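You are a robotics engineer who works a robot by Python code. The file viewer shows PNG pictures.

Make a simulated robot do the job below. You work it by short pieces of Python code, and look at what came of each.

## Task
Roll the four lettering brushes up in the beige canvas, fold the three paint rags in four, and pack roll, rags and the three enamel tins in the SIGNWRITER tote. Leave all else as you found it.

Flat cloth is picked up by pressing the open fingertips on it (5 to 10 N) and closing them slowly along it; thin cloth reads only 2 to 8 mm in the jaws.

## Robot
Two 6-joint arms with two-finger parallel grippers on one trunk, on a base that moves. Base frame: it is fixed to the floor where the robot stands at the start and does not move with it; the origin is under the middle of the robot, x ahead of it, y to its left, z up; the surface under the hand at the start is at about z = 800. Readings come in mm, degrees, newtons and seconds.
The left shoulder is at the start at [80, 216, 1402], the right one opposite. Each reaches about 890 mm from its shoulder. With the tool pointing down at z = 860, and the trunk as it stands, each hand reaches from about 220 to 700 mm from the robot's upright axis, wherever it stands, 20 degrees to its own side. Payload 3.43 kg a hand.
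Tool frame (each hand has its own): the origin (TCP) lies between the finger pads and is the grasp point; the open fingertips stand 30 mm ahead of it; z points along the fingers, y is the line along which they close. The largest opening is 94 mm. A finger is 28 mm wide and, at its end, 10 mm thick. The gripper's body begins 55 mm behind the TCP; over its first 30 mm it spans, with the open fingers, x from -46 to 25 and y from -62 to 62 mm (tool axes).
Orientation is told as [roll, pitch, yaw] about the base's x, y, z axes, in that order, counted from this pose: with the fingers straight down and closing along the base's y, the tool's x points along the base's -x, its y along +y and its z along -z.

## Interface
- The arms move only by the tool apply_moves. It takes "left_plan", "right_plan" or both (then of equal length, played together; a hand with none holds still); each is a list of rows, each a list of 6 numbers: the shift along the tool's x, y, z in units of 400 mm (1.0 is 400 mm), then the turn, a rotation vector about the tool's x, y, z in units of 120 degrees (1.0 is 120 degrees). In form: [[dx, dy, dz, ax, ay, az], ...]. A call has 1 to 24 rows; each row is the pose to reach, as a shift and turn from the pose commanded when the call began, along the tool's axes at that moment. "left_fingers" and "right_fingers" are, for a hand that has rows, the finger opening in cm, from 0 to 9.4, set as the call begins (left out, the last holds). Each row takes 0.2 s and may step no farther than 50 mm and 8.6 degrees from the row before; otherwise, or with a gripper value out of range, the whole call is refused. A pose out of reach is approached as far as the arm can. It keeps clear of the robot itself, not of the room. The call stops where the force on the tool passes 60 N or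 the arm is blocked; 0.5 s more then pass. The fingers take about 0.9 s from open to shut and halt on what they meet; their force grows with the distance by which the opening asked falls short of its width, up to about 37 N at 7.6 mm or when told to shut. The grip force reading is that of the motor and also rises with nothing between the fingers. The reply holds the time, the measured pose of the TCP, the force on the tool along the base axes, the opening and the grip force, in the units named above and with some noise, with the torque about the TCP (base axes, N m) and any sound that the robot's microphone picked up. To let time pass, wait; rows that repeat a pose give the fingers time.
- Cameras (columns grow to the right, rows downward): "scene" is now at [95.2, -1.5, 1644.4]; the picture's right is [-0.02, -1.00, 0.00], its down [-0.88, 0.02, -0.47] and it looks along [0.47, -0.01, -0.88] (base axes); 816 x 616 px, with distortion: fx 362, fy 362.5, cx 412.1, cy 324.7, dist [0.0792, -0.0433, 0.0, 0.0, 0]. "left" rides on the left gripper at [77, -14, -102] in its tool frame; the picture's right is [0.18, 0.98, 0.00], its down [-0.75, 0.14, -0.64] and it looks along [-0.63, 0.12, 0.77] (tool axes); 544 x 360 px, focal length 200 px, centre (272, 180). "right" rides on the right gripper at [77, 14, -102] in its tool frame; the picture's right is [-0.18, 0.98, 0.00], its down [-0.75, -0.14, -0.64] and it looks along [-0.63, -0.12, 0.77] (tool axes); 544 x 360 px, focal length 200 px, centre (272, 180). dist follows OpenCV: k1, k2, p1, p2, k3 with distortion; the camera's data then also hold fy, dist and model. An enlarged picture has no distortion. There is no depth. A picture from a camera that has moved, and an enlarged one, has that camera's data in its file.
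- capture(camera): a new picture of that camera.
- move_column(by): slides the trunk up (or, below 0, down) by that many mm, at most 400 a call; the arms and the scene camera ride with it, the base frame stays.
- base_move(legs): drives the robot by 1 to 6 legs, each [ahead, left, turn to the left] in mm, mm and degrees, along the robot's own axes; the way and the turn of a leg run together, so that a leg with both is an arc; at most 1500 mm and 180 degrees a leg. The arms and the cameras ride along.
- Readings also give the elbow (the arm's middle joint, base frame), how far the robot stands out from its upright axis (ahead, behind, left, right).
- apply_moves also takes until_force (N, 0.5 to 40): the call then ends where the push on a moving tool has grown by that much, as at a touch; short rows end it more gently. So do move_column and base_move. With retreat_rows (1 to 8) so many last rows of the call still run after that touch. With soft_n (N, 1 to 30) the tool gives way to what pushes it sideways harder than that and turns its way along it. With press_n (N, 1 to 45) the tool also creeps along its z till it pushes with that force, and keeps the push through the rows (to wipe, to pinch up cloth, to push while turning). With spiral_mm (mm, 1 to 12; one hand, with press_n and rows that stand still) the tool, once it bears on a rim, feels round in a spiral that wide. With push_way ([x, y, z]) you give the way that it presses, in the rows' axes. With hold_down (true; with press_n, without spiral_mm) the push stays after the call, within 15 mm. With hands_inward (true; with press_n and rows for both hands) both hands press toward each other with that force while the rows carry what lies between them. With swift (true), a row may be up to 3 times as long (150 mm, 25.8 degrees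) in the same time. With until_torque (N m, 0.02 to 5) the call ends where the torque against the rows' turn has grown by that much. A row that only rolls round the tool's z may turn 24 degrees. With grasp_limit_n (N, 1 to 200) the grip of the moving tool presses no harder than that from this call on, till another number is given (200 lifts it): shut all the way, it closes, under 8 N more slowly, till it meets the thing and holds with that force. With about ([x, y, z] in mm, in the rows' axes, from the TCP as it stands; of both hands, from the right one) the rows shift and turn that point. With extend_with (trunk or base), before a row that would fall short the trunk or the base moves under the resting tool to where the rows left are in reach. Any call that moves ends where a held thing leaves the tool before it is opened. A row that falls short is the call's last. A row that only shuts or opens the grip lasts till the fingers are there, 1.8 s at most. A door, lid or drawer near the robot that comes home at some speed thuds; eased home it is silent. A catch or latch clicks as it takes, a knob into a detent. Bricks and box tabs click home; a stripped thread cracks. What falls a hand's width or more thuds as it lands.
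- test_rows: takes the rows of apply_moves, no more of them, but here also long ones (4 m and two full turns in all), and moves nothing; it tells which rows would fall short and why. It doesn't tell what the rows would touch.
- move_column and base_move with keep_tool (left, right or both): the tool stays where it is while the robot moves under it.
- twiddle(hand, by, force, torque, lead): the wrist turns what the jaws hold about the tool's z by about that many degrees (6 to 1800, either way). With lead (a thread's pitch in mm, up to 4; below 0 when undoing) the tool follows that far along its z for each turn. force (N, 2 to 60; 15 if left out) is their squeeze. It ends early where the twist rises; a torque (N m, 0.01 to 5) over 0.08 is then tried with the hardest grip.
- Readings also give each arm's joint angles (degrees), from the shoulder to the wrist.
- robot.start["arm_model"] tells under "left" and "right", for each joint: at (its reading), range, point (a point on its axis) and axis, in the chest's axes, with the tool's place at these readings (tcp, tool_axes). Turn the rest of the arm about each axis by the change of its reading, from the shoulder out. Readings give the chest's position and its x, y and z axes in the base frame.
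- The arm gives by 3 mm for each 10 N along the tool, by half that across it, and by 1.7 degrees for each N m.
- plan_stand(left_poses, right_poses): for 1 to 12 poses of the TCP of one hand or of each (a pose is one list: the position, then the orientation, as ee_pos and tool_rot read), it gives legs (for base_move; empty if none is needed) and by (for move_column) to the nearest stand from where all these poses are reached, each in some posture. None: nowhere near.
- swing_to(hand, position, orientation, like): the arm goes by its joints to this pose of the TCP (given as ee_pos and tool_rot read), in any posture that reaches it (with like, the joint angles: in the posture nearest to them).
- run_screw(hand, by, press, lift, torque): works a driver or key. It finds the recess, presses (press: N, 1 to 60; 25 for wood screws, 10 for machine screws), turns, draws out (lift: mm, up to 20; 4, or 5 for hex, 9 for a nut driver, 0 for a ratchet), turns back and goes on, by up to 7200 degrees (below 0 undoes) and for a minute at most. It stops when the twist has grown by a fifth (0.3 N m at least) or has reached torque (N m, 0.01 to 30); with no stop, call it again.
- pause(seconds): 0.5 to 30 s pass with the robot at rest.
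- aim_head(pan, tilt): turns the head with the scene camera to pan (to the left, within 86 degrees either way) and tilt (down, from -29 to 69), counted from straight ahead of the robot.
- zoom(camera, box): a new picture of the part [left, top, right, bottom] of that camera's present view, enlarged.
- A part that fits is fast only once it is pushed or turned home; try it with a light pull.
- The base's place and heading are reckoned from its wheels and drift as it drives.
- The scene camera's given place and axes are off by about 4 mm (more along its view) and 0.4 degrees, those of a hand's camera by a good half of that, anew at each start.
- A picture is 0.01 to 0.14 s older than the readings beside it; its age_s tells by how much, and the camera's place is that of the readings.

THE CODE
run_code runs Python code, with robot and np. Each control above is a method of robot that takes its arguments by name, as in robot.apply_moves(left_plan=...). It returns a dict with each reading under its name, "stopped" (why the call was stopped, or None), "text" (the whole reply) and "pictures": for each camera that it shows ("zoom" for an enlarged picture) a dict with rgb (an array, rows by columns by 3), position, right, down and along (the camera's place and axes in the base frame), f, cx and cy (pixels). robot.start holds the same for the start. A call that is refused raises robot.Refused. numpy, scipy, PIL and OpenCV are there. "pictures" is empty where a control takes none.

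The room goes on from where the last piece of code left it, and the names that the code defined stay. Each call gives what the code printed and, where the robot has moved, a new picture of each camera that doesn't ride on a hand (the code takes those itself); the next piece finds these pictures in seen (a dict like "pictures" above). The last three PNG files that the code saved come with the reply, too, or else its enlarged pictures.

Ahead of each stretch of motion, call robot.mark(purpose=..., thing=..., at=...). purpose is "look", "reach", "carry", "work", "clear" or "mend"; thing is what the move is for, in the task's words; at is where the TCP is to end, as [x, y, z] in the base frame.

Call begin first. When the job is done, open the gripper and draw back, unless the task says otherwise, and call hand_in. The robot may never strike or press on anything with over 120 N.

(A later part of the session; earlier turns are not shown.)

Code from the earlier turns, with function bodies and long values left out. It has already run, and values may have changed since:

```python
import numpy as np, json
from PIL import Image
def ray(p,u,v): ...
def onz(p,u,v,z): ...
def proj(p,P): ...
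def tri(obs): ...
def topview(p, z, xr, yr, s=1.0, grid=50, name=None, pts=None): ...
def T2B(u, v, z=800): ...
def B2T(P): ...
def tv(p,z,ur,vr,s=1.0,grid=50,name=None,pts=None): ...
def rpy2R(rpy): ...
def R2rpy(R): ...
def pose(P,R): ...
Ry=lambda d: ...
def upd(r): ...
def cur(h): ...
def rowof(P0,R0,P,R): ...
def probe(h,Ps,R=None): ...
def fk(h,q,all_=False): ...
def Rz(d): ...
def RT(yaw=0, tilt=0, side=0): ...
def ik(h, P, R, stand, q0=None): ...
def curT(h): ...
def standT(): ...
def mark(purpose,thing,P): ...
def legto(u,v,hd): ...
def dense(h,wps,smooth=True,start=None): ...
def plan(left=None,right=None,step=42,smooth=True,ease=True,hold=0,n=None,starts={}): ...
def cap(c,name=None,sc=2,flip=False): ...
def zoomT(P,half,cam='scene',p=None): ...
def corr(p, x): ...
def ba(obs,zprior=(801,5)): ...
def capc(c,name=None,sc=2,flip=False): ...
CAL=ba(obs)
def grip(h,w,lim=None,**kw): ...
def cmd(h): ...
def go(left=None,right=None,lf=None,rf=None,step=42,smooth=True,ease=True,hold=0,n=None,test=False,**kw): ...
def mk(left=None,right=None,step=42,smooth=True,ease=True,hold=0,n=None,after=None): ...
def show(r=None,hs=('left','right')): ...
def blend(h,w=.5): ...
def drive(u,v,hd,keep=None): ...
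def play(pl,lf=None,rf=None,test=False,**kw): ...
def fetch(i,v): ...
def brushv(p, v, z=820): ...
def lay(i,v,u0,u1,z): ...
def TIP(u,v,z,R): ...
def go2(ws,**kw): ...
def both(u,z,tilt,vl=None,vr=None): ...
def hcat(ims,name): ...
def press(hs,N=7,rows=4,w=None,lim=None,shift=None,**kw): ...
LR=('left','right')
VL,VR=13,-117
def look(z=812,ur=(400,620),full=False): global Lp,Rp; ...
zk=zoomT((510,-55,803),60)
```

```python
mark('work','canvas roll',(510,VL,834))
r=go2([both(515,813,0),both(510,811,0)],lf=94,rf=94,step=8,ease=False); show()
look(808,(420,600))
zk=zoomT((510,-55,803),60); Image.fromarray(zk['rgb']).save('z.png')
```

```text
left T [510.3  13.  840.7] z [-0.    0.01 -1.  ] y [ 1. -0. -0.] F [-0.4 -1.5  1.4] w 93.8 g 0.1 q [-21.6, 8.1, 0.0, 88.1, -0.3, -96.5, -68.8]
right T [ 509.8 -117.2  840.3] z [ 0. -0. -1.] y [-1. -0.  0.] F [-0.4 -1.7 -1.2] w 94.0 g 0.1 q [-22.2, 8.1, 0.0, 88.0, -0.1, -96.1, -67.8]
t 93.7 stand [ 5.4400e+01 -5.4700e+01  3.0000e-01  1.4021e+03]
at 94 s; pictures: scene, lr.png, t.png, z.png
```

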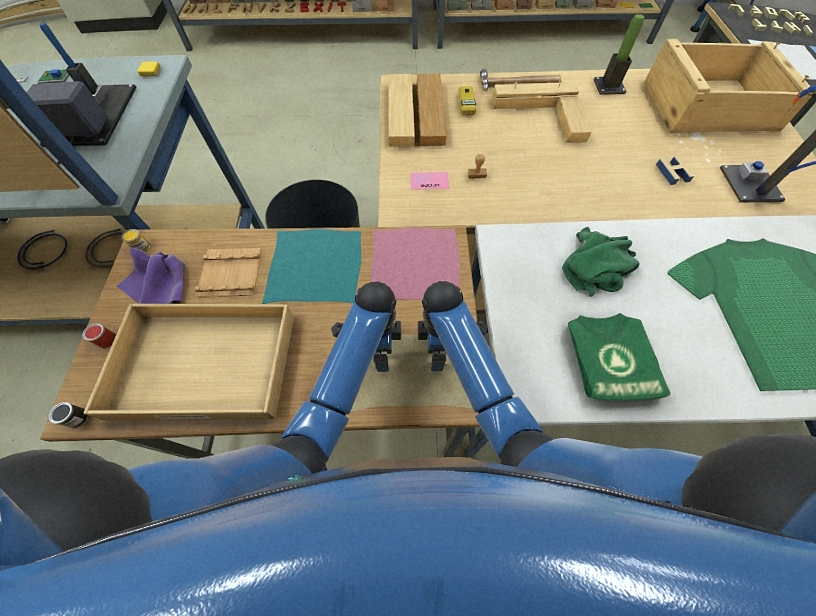

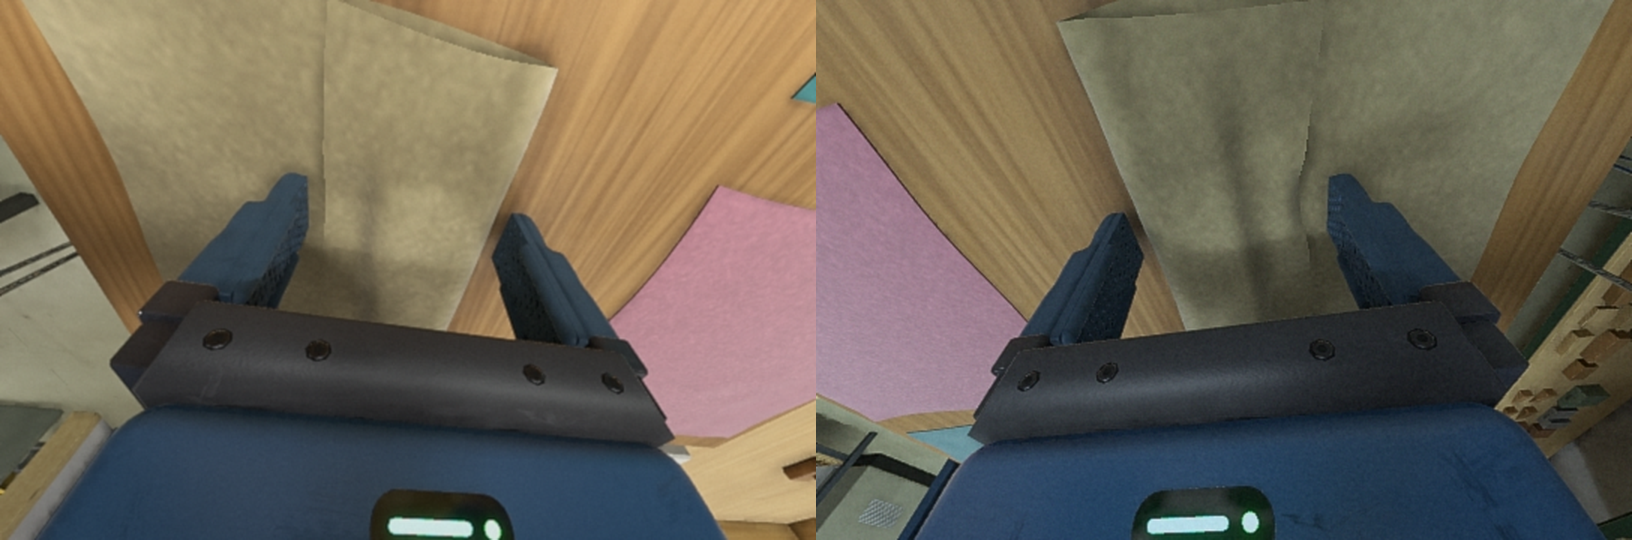

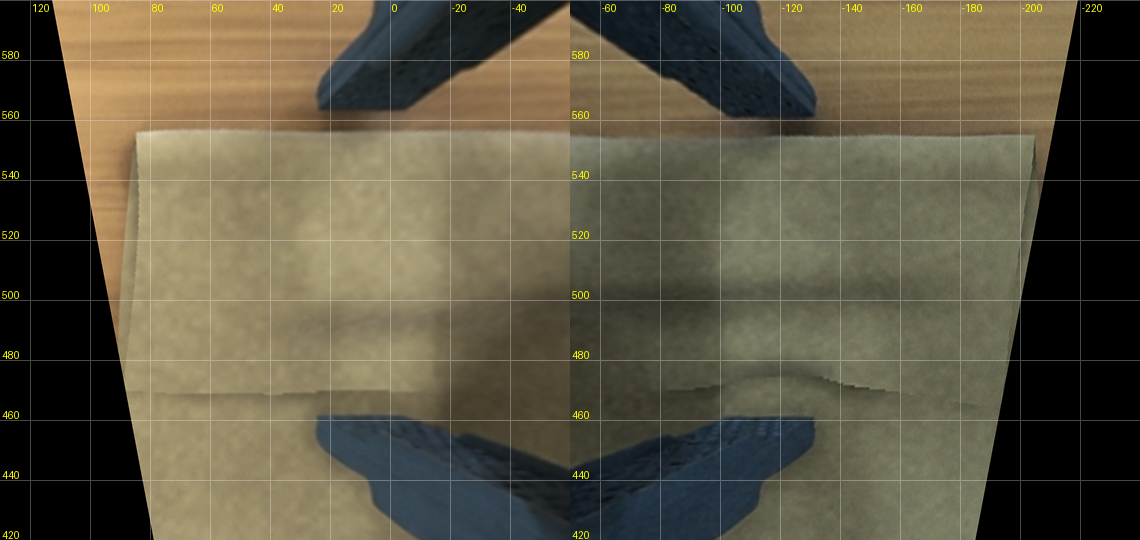

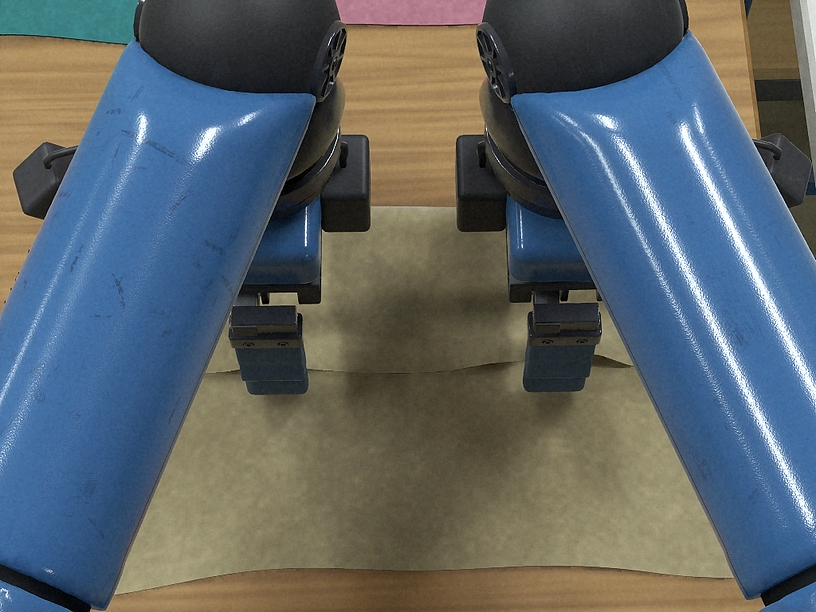

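```python
mark('work','canvas roll',(531,VL,834))
r=go2([both(510,803.8,0)],n=2,ease=False)
r=go2([both(520,803.8,0)],n=2,ease=False,lf=72,rf=72)
r=go2([both(531,803.8,0)],n=2,ease=False,lf=50,rf=50); show()
look(812,(420,600))
zk=zoomT((510,-55,803),60); Image.fromarray(zk['rgb']).save('z.png')
```

```text
left T [531.   12.7 833.8] z [ 0.  0. -1.] y [ 1. -0.  0.] F [-0.2  0.3  2.5] w 54.9 g 0.4 q [-20.5, 11.1, 0.0, 82.9, -0.1, -94.0, -69.8]
right T [ 530.8 -117.   834.3] z [-0.    0.01 -1.  ] y [-1.  0.  0.] F [-0.1 -1.6 -1.2] w 58.0 g 0.0 q [-20.9, 11.3, 0.0, 82.7, 0.3, -94.1, -68.8]
t 97.4 stand [ 5.4400e+01 -5.4700e+01  3.0000e-01  1.4021e+03]
at 98 s; pictures: scene, lr.png, t.png, z.png
```

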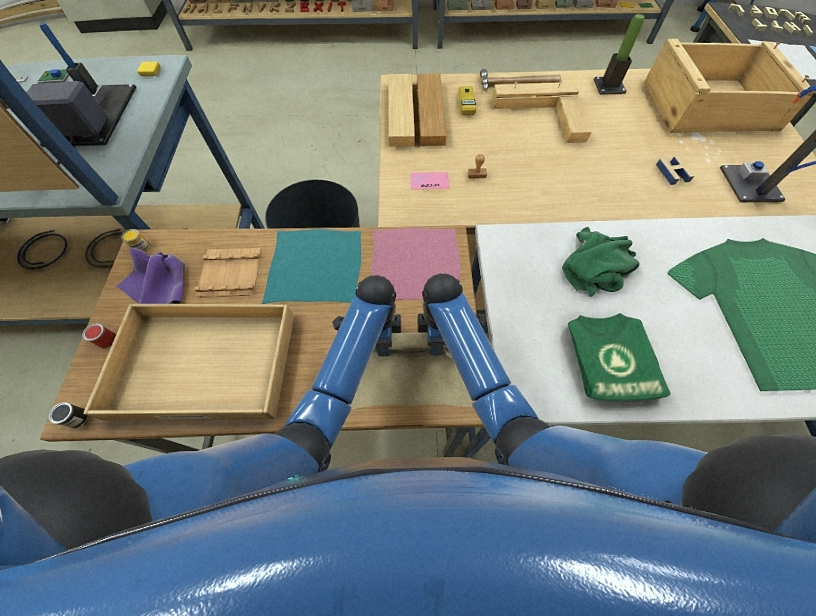

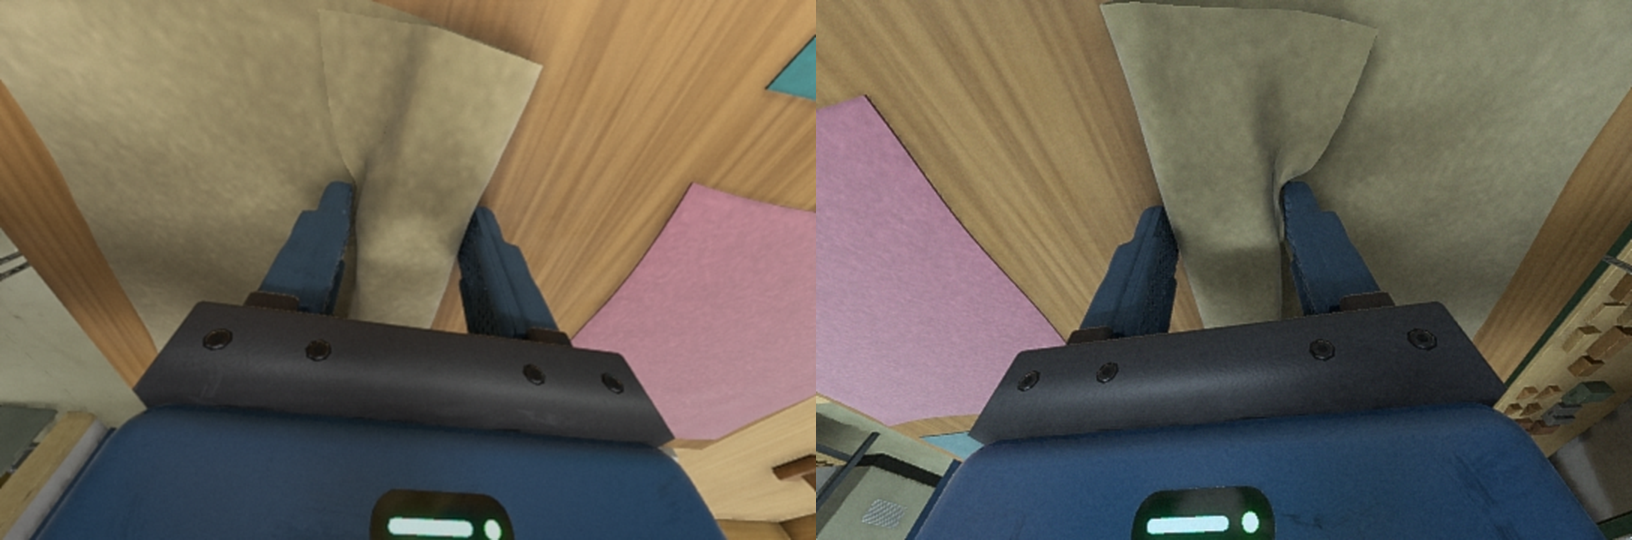

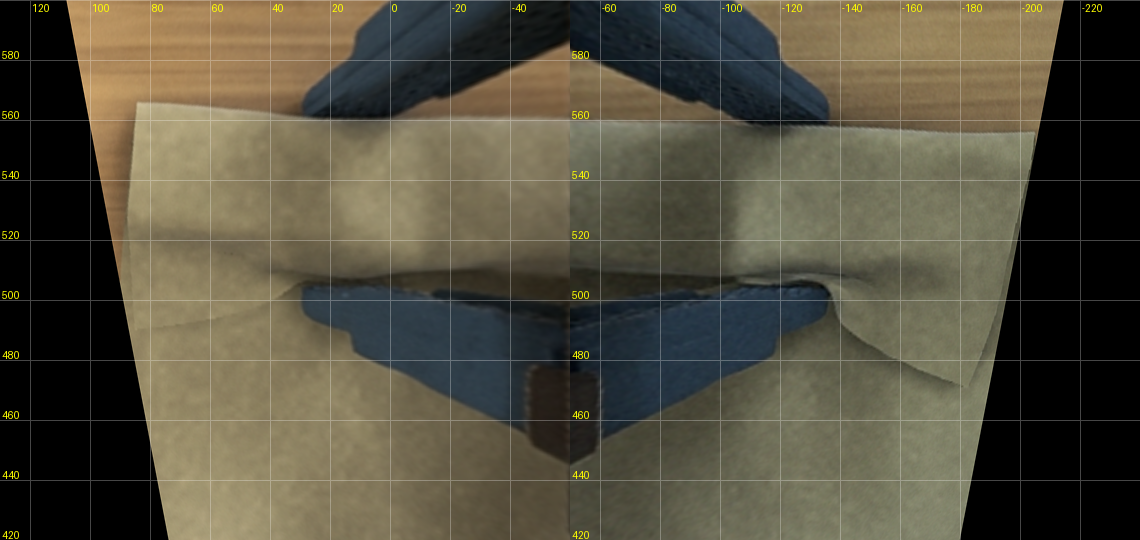

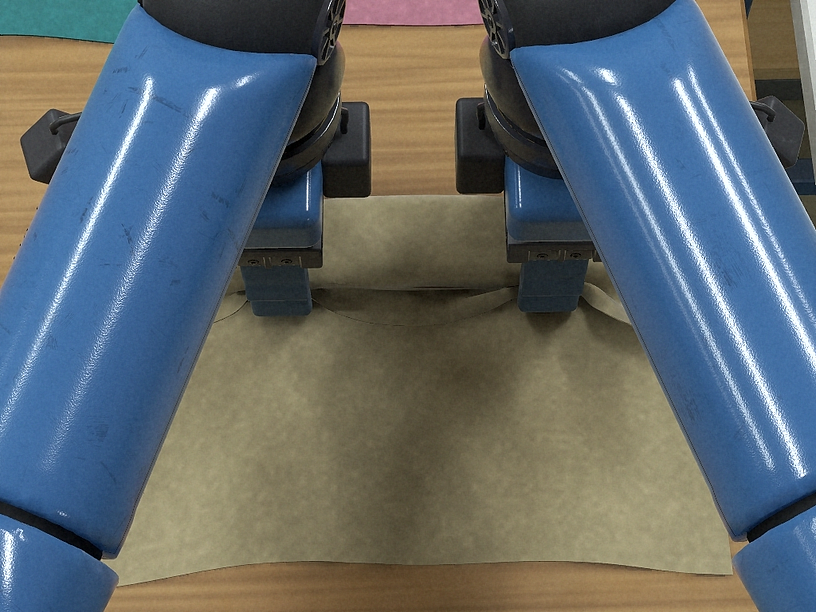

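```python
r=go2([both(535,803.8,0)],n=3,ease=False,lf=20,rf=20,grasp_limit_n=24,hold=2); show()
look(815,(420,600))
zk=zoomT((510,-55,803),60); Image.fromarray(zk['rgb']).save('z.png')
```

```text
left T [534.2  13.6 833.9] z [-0.    0.01 -1.  ] y [1.   0.01 0.  ] F [-1.2  1.2  1.3] w 42.4 g 20.8 q [-20.3, 11.6, 0.0, 82.3, -0.3, -94.0, -69.6]
right T [ 535.2 -117.1  833.8] z [-0. -0. -1.] y [-1.    0.01  0.  ] F [-0.5 -1.9 -0.9] w 42.3 g 21.3 q [-20.9, 12.0, 0.0, 81.7, -0.2, -93.8, -68.5]
t 99.5 stand [ 5.4400e+01 -5.4700e+01  3.0000e-01  1.4021e+03]
at 101 s; pictures: scene, lr.png, t.png, z.png
```

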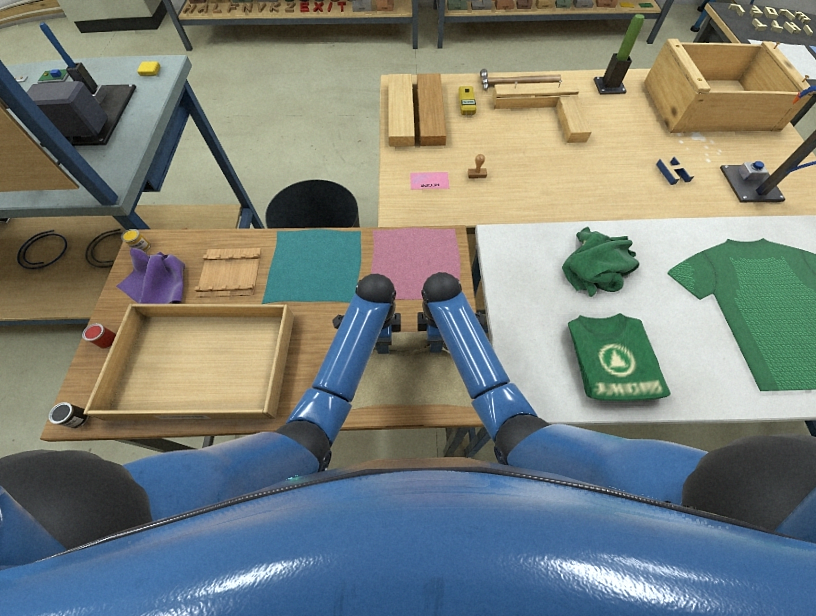

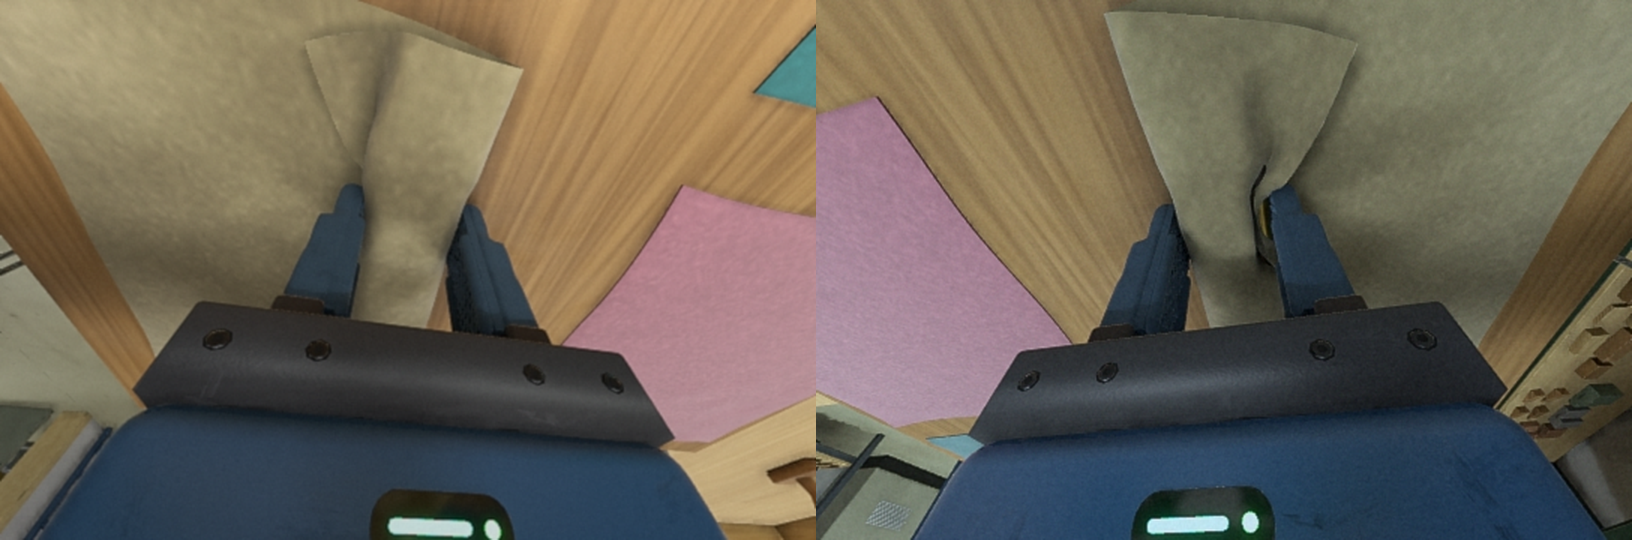

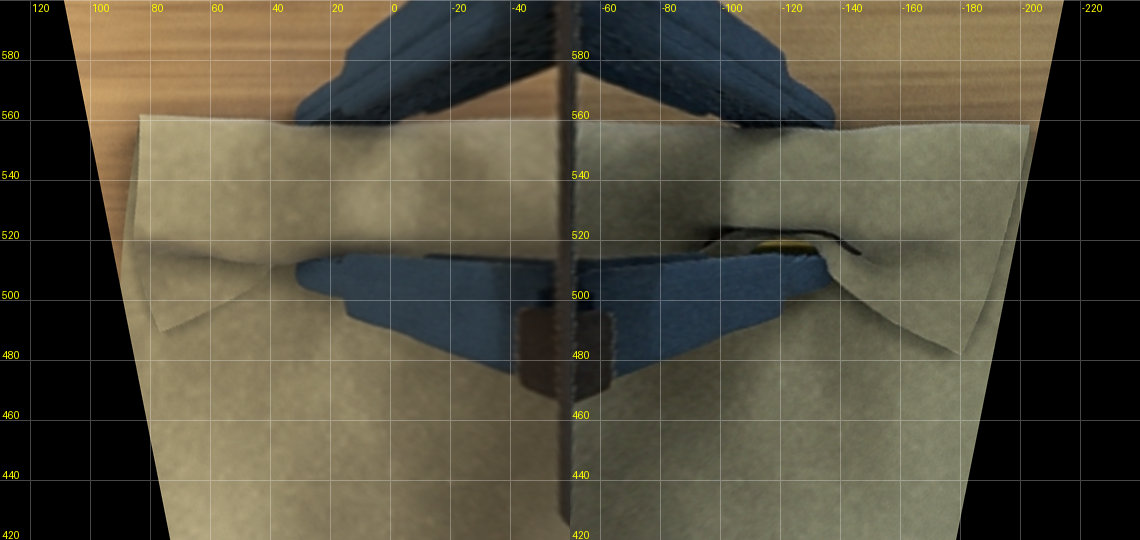

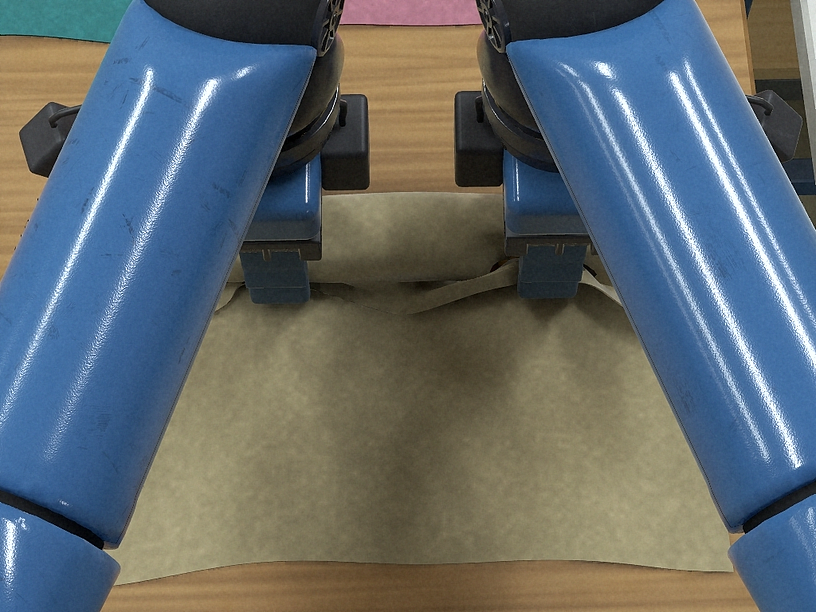

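```python
def stroke(Cu0,Cu1,Cz0,Cz1,half,t0,t1,n=8):
    ws=[]
    for k in range(1,n+1):
        f=k/n; t=t0+(t1-t0)*f; c,s=np.cos(np.radians(t)),np.sin(np.radians(t))
        ws.append(both(Cu0+(Cu1-Cu0)*f+half*c,Cz0+(Cz1-Cz0)*np.sqrt(f)+half*abs(s),t))
    return ws
ws=stroke(504,511,803.8,809,31,0,72)
o=go2(ws,test=True)
mark('work','canvas roll',ws[-1][0][0])
if 'every row' in o['text']:
    r=go2(ws,step=30,lf=20,rf=20,grasp_limit_n=15); show()
def lr(name='lr.png'):
    global Lp,Rp
    Lp=capc('left'); Rp=capc('right')
    hcat([Image.fromarray(p['rgb']).resize((816,540),Image.LANCZOS) for p in (Lp,Rp)],name)
lr(); zk=zoomT((510,-55,803),60); Image.fromarray(zk['rgb']).save('z.png')
```

```text
test 10 every row is in reach
STOPPED stopped in row 14 (left hand): the held thing left the tool; the commanded pose is now the measured one
left T [492.1  12.8 847.3] z [ 0.95  0.   -0.31] y [0.31 0.01 0.95] F [-2.2 -0.2  1.6] w 19.8 g 0.1 q [-41.9, -16.8, 0.0, 88.6, -83.8, -39.6, 7.6]
right T [ 492.2 -117.4  847.6] z [ 0.95  0.01 -0.31] y [-0.31  0.   -0.95] F [-0.7  1.7  1.2] w 20.2 g 0.1 q [-42.8, -16.4, 0.0, 88.4, -83.4, -40.5, 7.4]
t 108.9 stand [ 5.4400e+01 -5.4700e+01  3.0000e-01  1.4021e+03]
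['stopped in row 14 (left hand): the held thing left the tool; the commanded pose is now the measured one']
at 109 s; pictures: scene, lr.png, z.png
```

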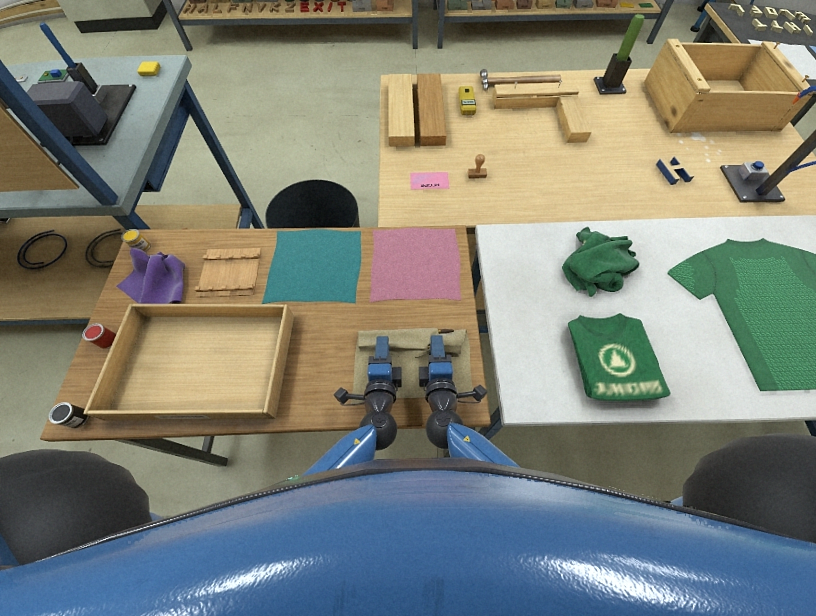

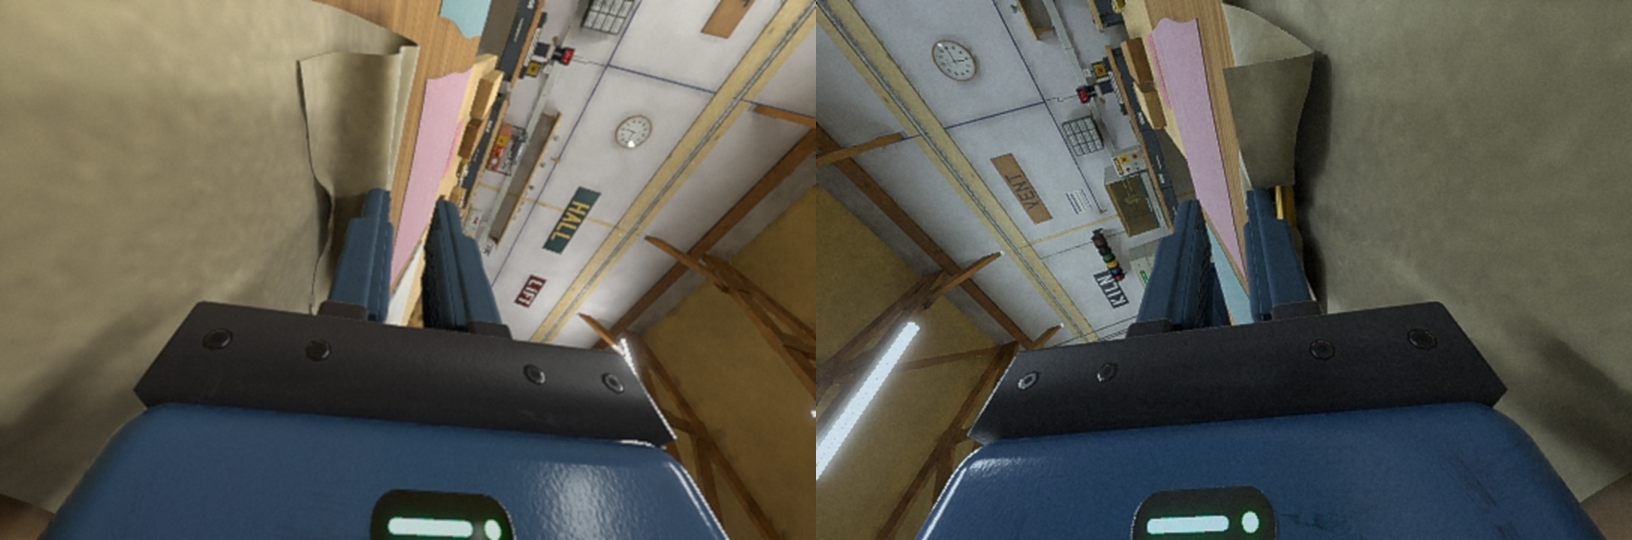

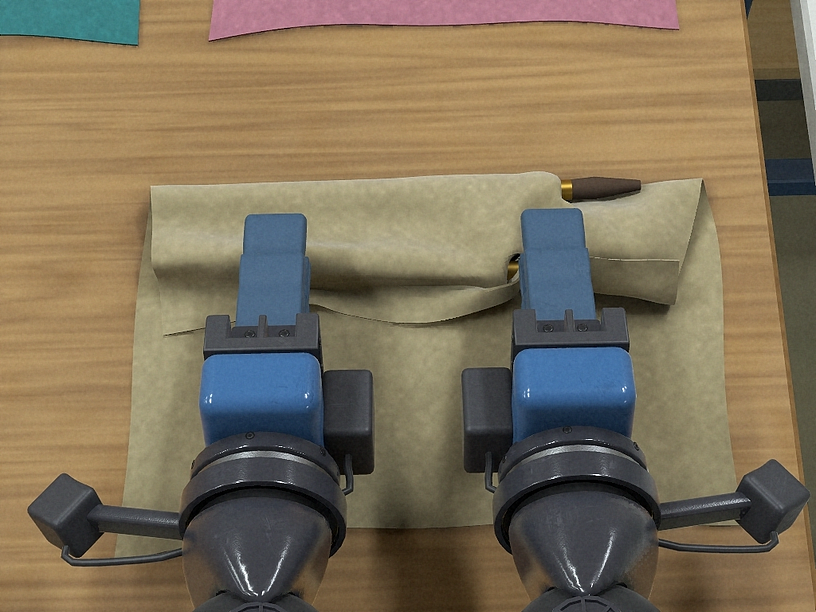

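```python
za=zoomT((545,-135,810),26); Image.fromarray(za['rgb']).save('z.png')
zb=robot.zoom(camera='right',box=[230,0,400,200])['pictures']['zoom']; Image.fromarray(zb['rgb']).save('z2.png')
zb=robot.zoom(camera='left',box=[150,0,320,220])['pictures']['zoom']; Image.fromarray(zb['rgb']).save('z3.png')
```

```text
at 109 s; pictures: z.png, z2.png, z3.png
```

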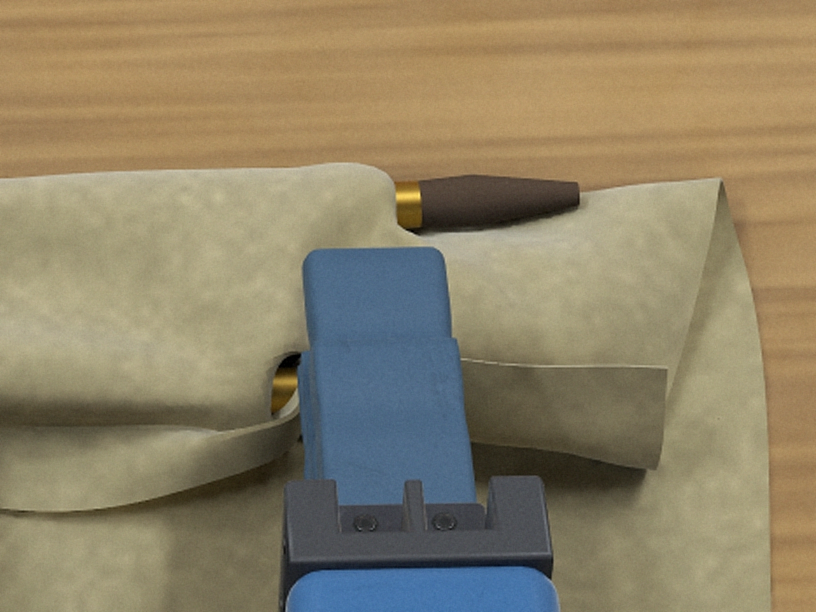

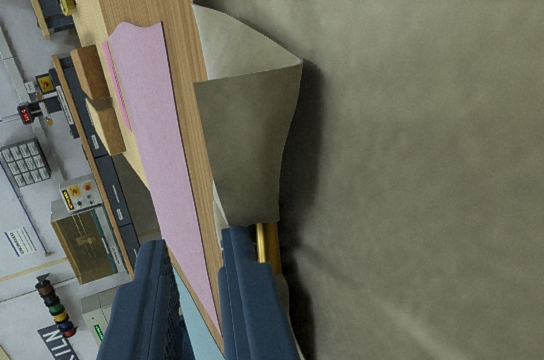

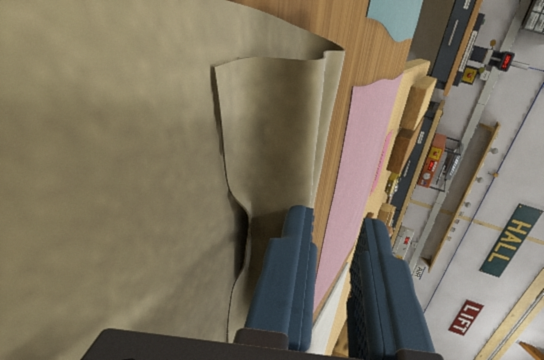

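```python
mark('mend','lettering brushes',(520,60,900))
Lw=[TIP(505,20,856,RT(-90,60)),TIP(505,45,872,RT(-90,28)),TIP(520,65,870,RT(-90,0))]
Rw=[TIP(505,-122,856,RT(90,60)),TIP(510,-150,872,RT(90,28)),TIP(530,-180,870,RT(90,0))]
r=go(Lw,Rw,lf=30,rf=30,grasp_limit_n=8); show()
look(812,(420,620))
zk=zoomT((510,-55,803),60); Image.fromarray(zk['rgb']).save('z.png')
```

```text
left T [520.4  65.  900.2] z [-0. -0. -1.] y [ 1. -0. -0.] F [0.5 0.8 1.1] w 29.8 g 0.1 q [-13.8, 7.7, 0.0, 99.3, 0.1, -107.1, -76.3]
right T [ 530.6 -180.1  900.2] z [-0. -0. -1.] y [-1. -0.  0.] F [-1.1 -0.5 -0.7] w 30.3 g 0.0 q [-12.8, 8.9, 0.0, 97.8, 0.0, -106.7, -77.0]
t 111.7 stand [ 5.4400e+01 -5.4700e+01  3.0000e-01  1.4021e+03]
at 112 s; pictures: scene, lr.png, t.png, z.png
```

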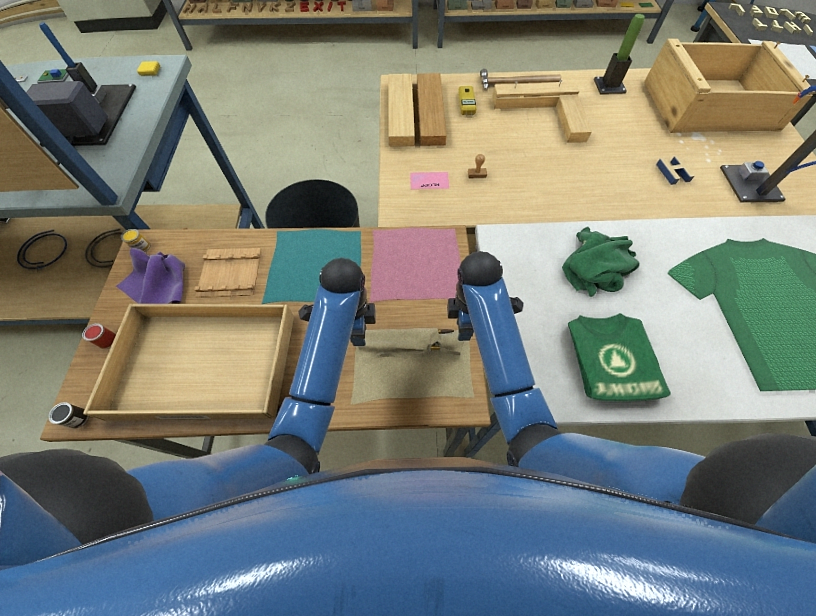

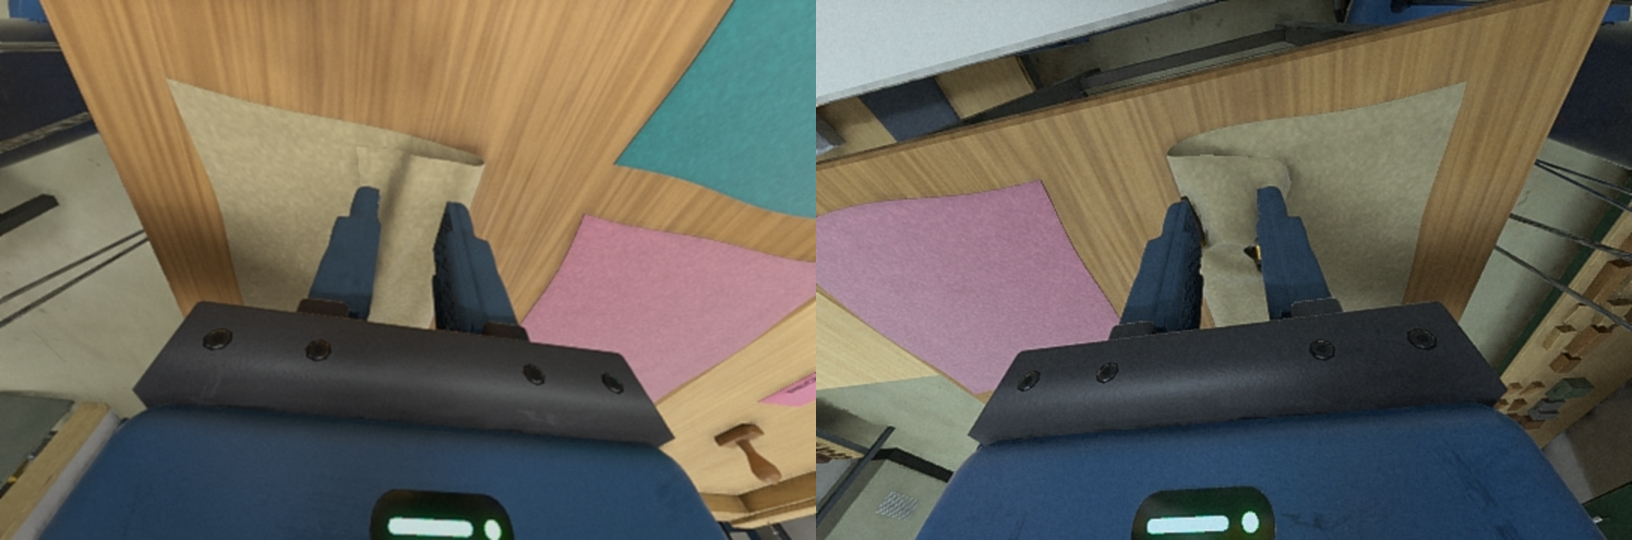

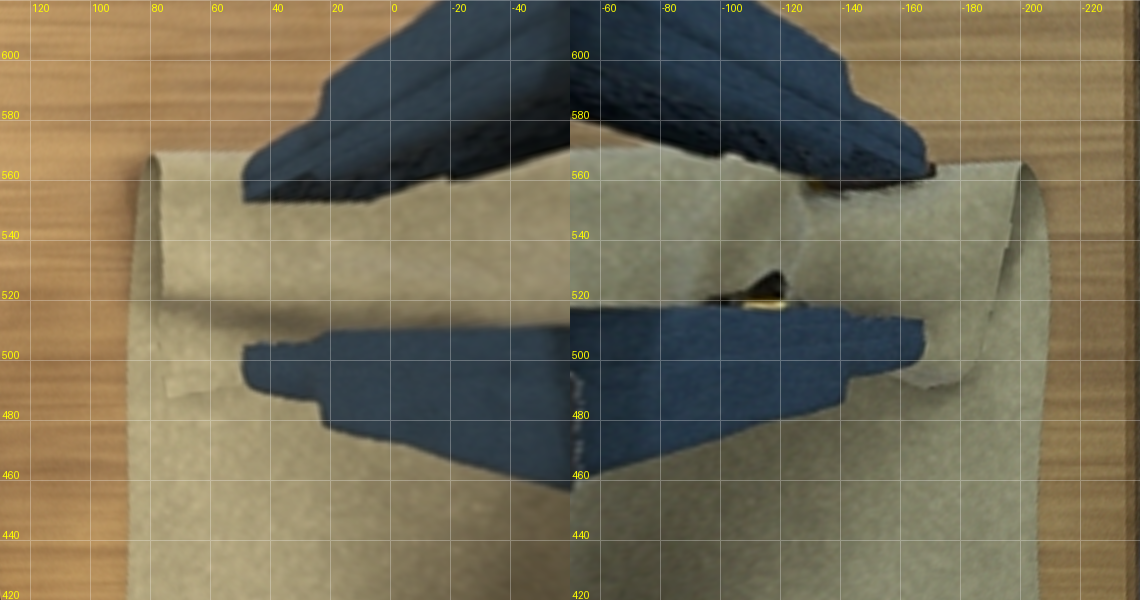

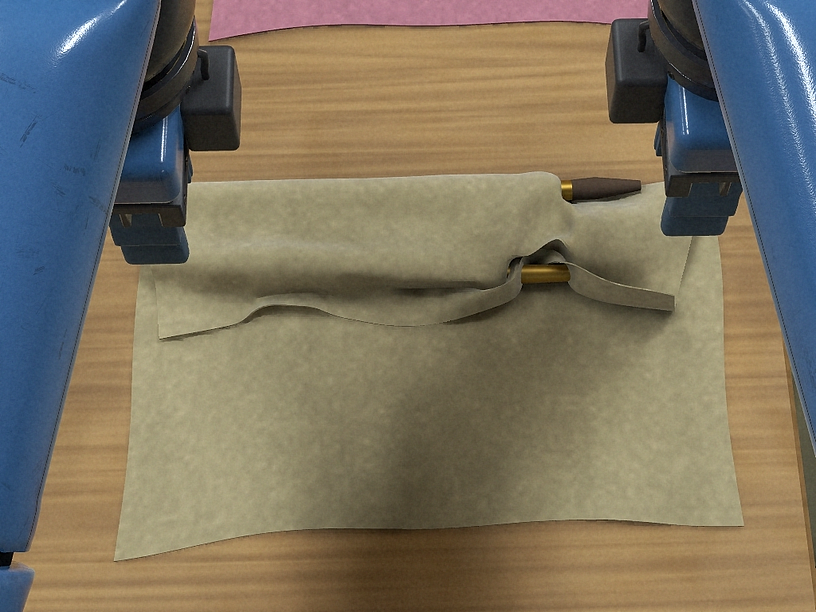

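```python
za=zoomT((535,-125,810),18); Image.fromarray(za['rgb']).save('z.png')
zb=robot.zoom(camera='right',box=[220,90,340,200])['pictures']['zoom']; Image.fromarray(zb['rgb']).save('z2.png')
zk=corr(zk,CAL['scene'])
for n,q in (('tip',(641,185,812)),('hole',(562,190,812)),('fer4',(545,274,809)),('flapL',(160,338,806)),('flapR',(674,308,808)),('nearL',(115,560,802)),('nearR',(744,526,802))): print(n,B2T(onz(zk,*q)).round(0))
```

```text
tip [ 558. -168.  812.]
hole [ 556. -128.  812.]
fer4 [ 512. -117.  809.]
flapL [484.  72. 806.]
flapR [ 493. -179.  808.]
nearL [375.  89. 802.]
nearR [ 385. -204.  802.]
at 112 s; pictures: z.png, z2.png
```

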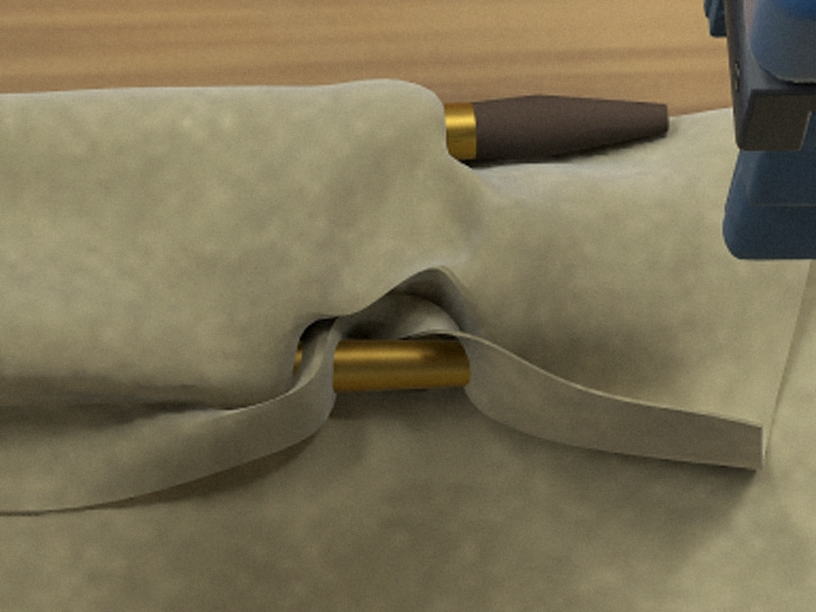

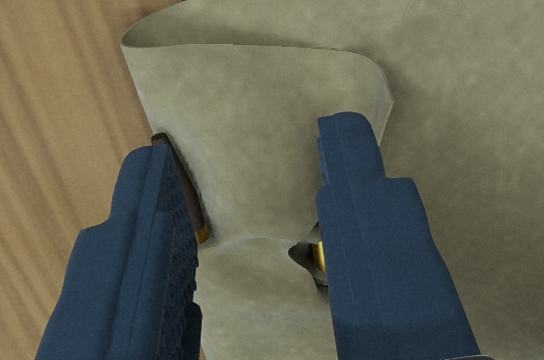

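```python
mark('mend','beige canvas',(497,74,835))
r=go([TIP(500,73,835,RT(-90)),TIP(497,74,812,RT(-90))],[TIP(503,-184,835,RT(90)),TIP(500,-184,822,RT(90))],step=25); show()
look(808,(420,600))
```

```text
left T [496.6  74.  841.7] z [-0. -0. -1.] y [ 1. -0. -0.] F [0.2 0.8 2.7] w 29.8 g 0.2 q [-13.4, 2.9, 0.0, 94.6, 0.1, -97.6, -76.8]
right T [ 499.6 -183.8  851.3] z [ 0.  0. -1.] y [-1. -0. -0.] F [-0.6  0.1 -0.1] w 30.3 g 0.0 q [-13.3, 3.2, 0.0, 96.0, 0.0, -99.1, -76.5]
t 112.8 stand [ 5.4400e+01 -5.4700e+01  3.0000e-01  1.4021e+03]
at 113 s; pictures: scene, lr.png, t.png
```

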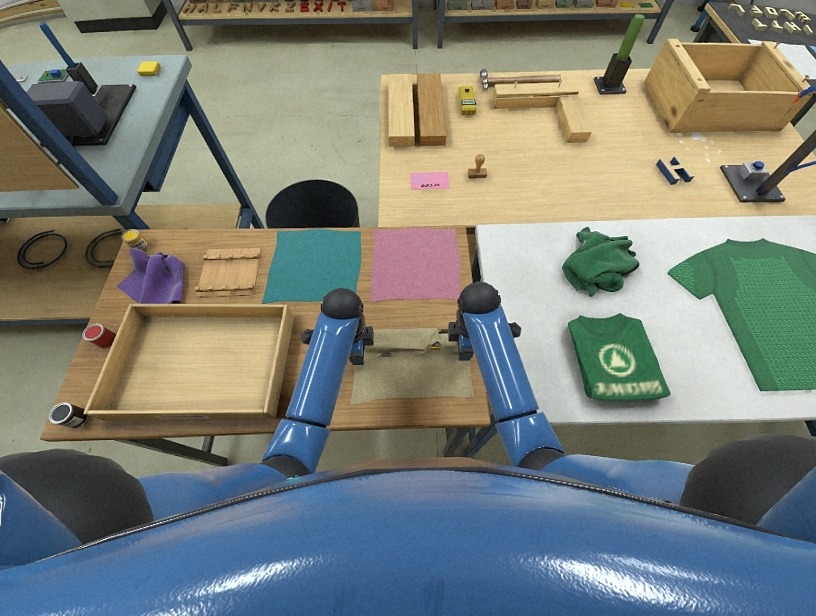

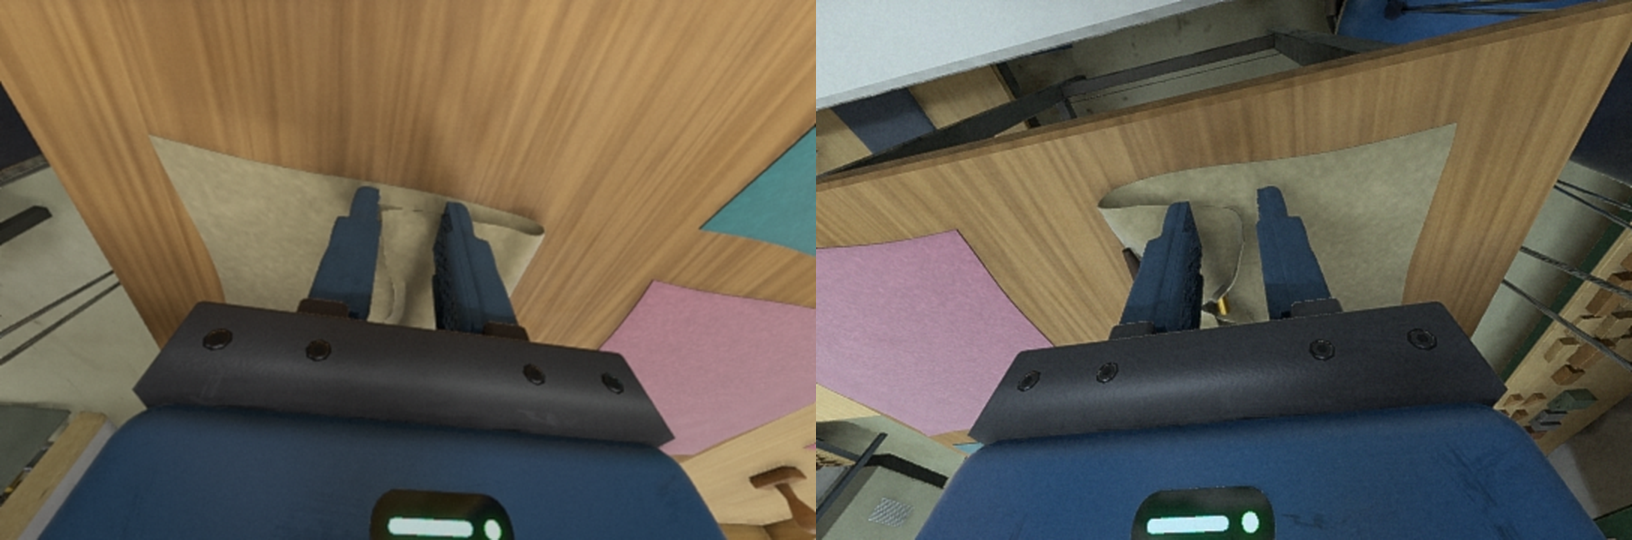

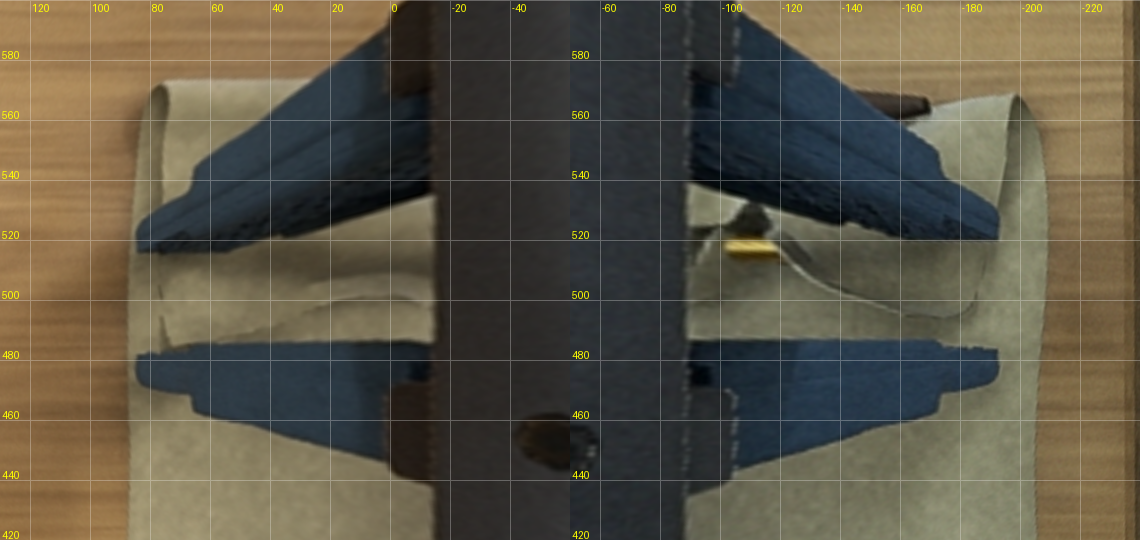

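```python
r=go([TIP(495,72,803.8,RT(-90))],[TIP(495,-181,805.5,RT(90))],n=3,ease=False)
r=grip(LR,0,7); show()
r=go([TIP(502,72,828,RT(-90))],[TIP(497,-181,812,RT(90))],n=4,ease=False); show()
lr(); zk=zoomT((510,-55,803),60); Image.fromarray(zk['rgb']).save('z.png')
```

```text
left T [495.1  72.3 833.9] z [ 0. -0. -1.] y [1. 0. 0.] F [-1.2  1.4  2.3] w 1.8 g 15.0 q [-13.7, 2.6, 0.0, 93.5, 0.0, -96.1, -76.4]
right T [ 495.2 -181.3  835.7] z [ 0. -0. -1.] y [-1.  0. -0.] F [-0.7 -1.2 -0.7] w 1.8 g 7.9 q [-13.8, 2.5, 0.0, 94.0, -0.1, -96.4, -75.9]
t 116.5 stand [ 5.4400e+01 -5.4700e+01  3.0000e-01  1.4021e+03]
left T [502.8  71.9 857.9] z [ 0. -0. -1.] y [1. 0. 0.] F [-0.1 -0.9  1.8] w 1.8 g 14.5 q [-13.5, 3.9, 0.0, 96.4, 0.0, -100.0, -76.6]
right T [ 496.4 -180.5  841.7] z [ 0. -0. -1.] y [-1.  0. -0.] F [-0.7 -0.4 -1. ] w 1.8 g 7.7 q [-14.0, 2.7, 0.0, 94.8, -0.1, -97.5, -75.8]
t 117.6 stand [ 5.4400e+01 -5.4700e+01  3.0000e-01  1.4021e+03]
at 118 s; pictures: scene, lr.png, z.png
```

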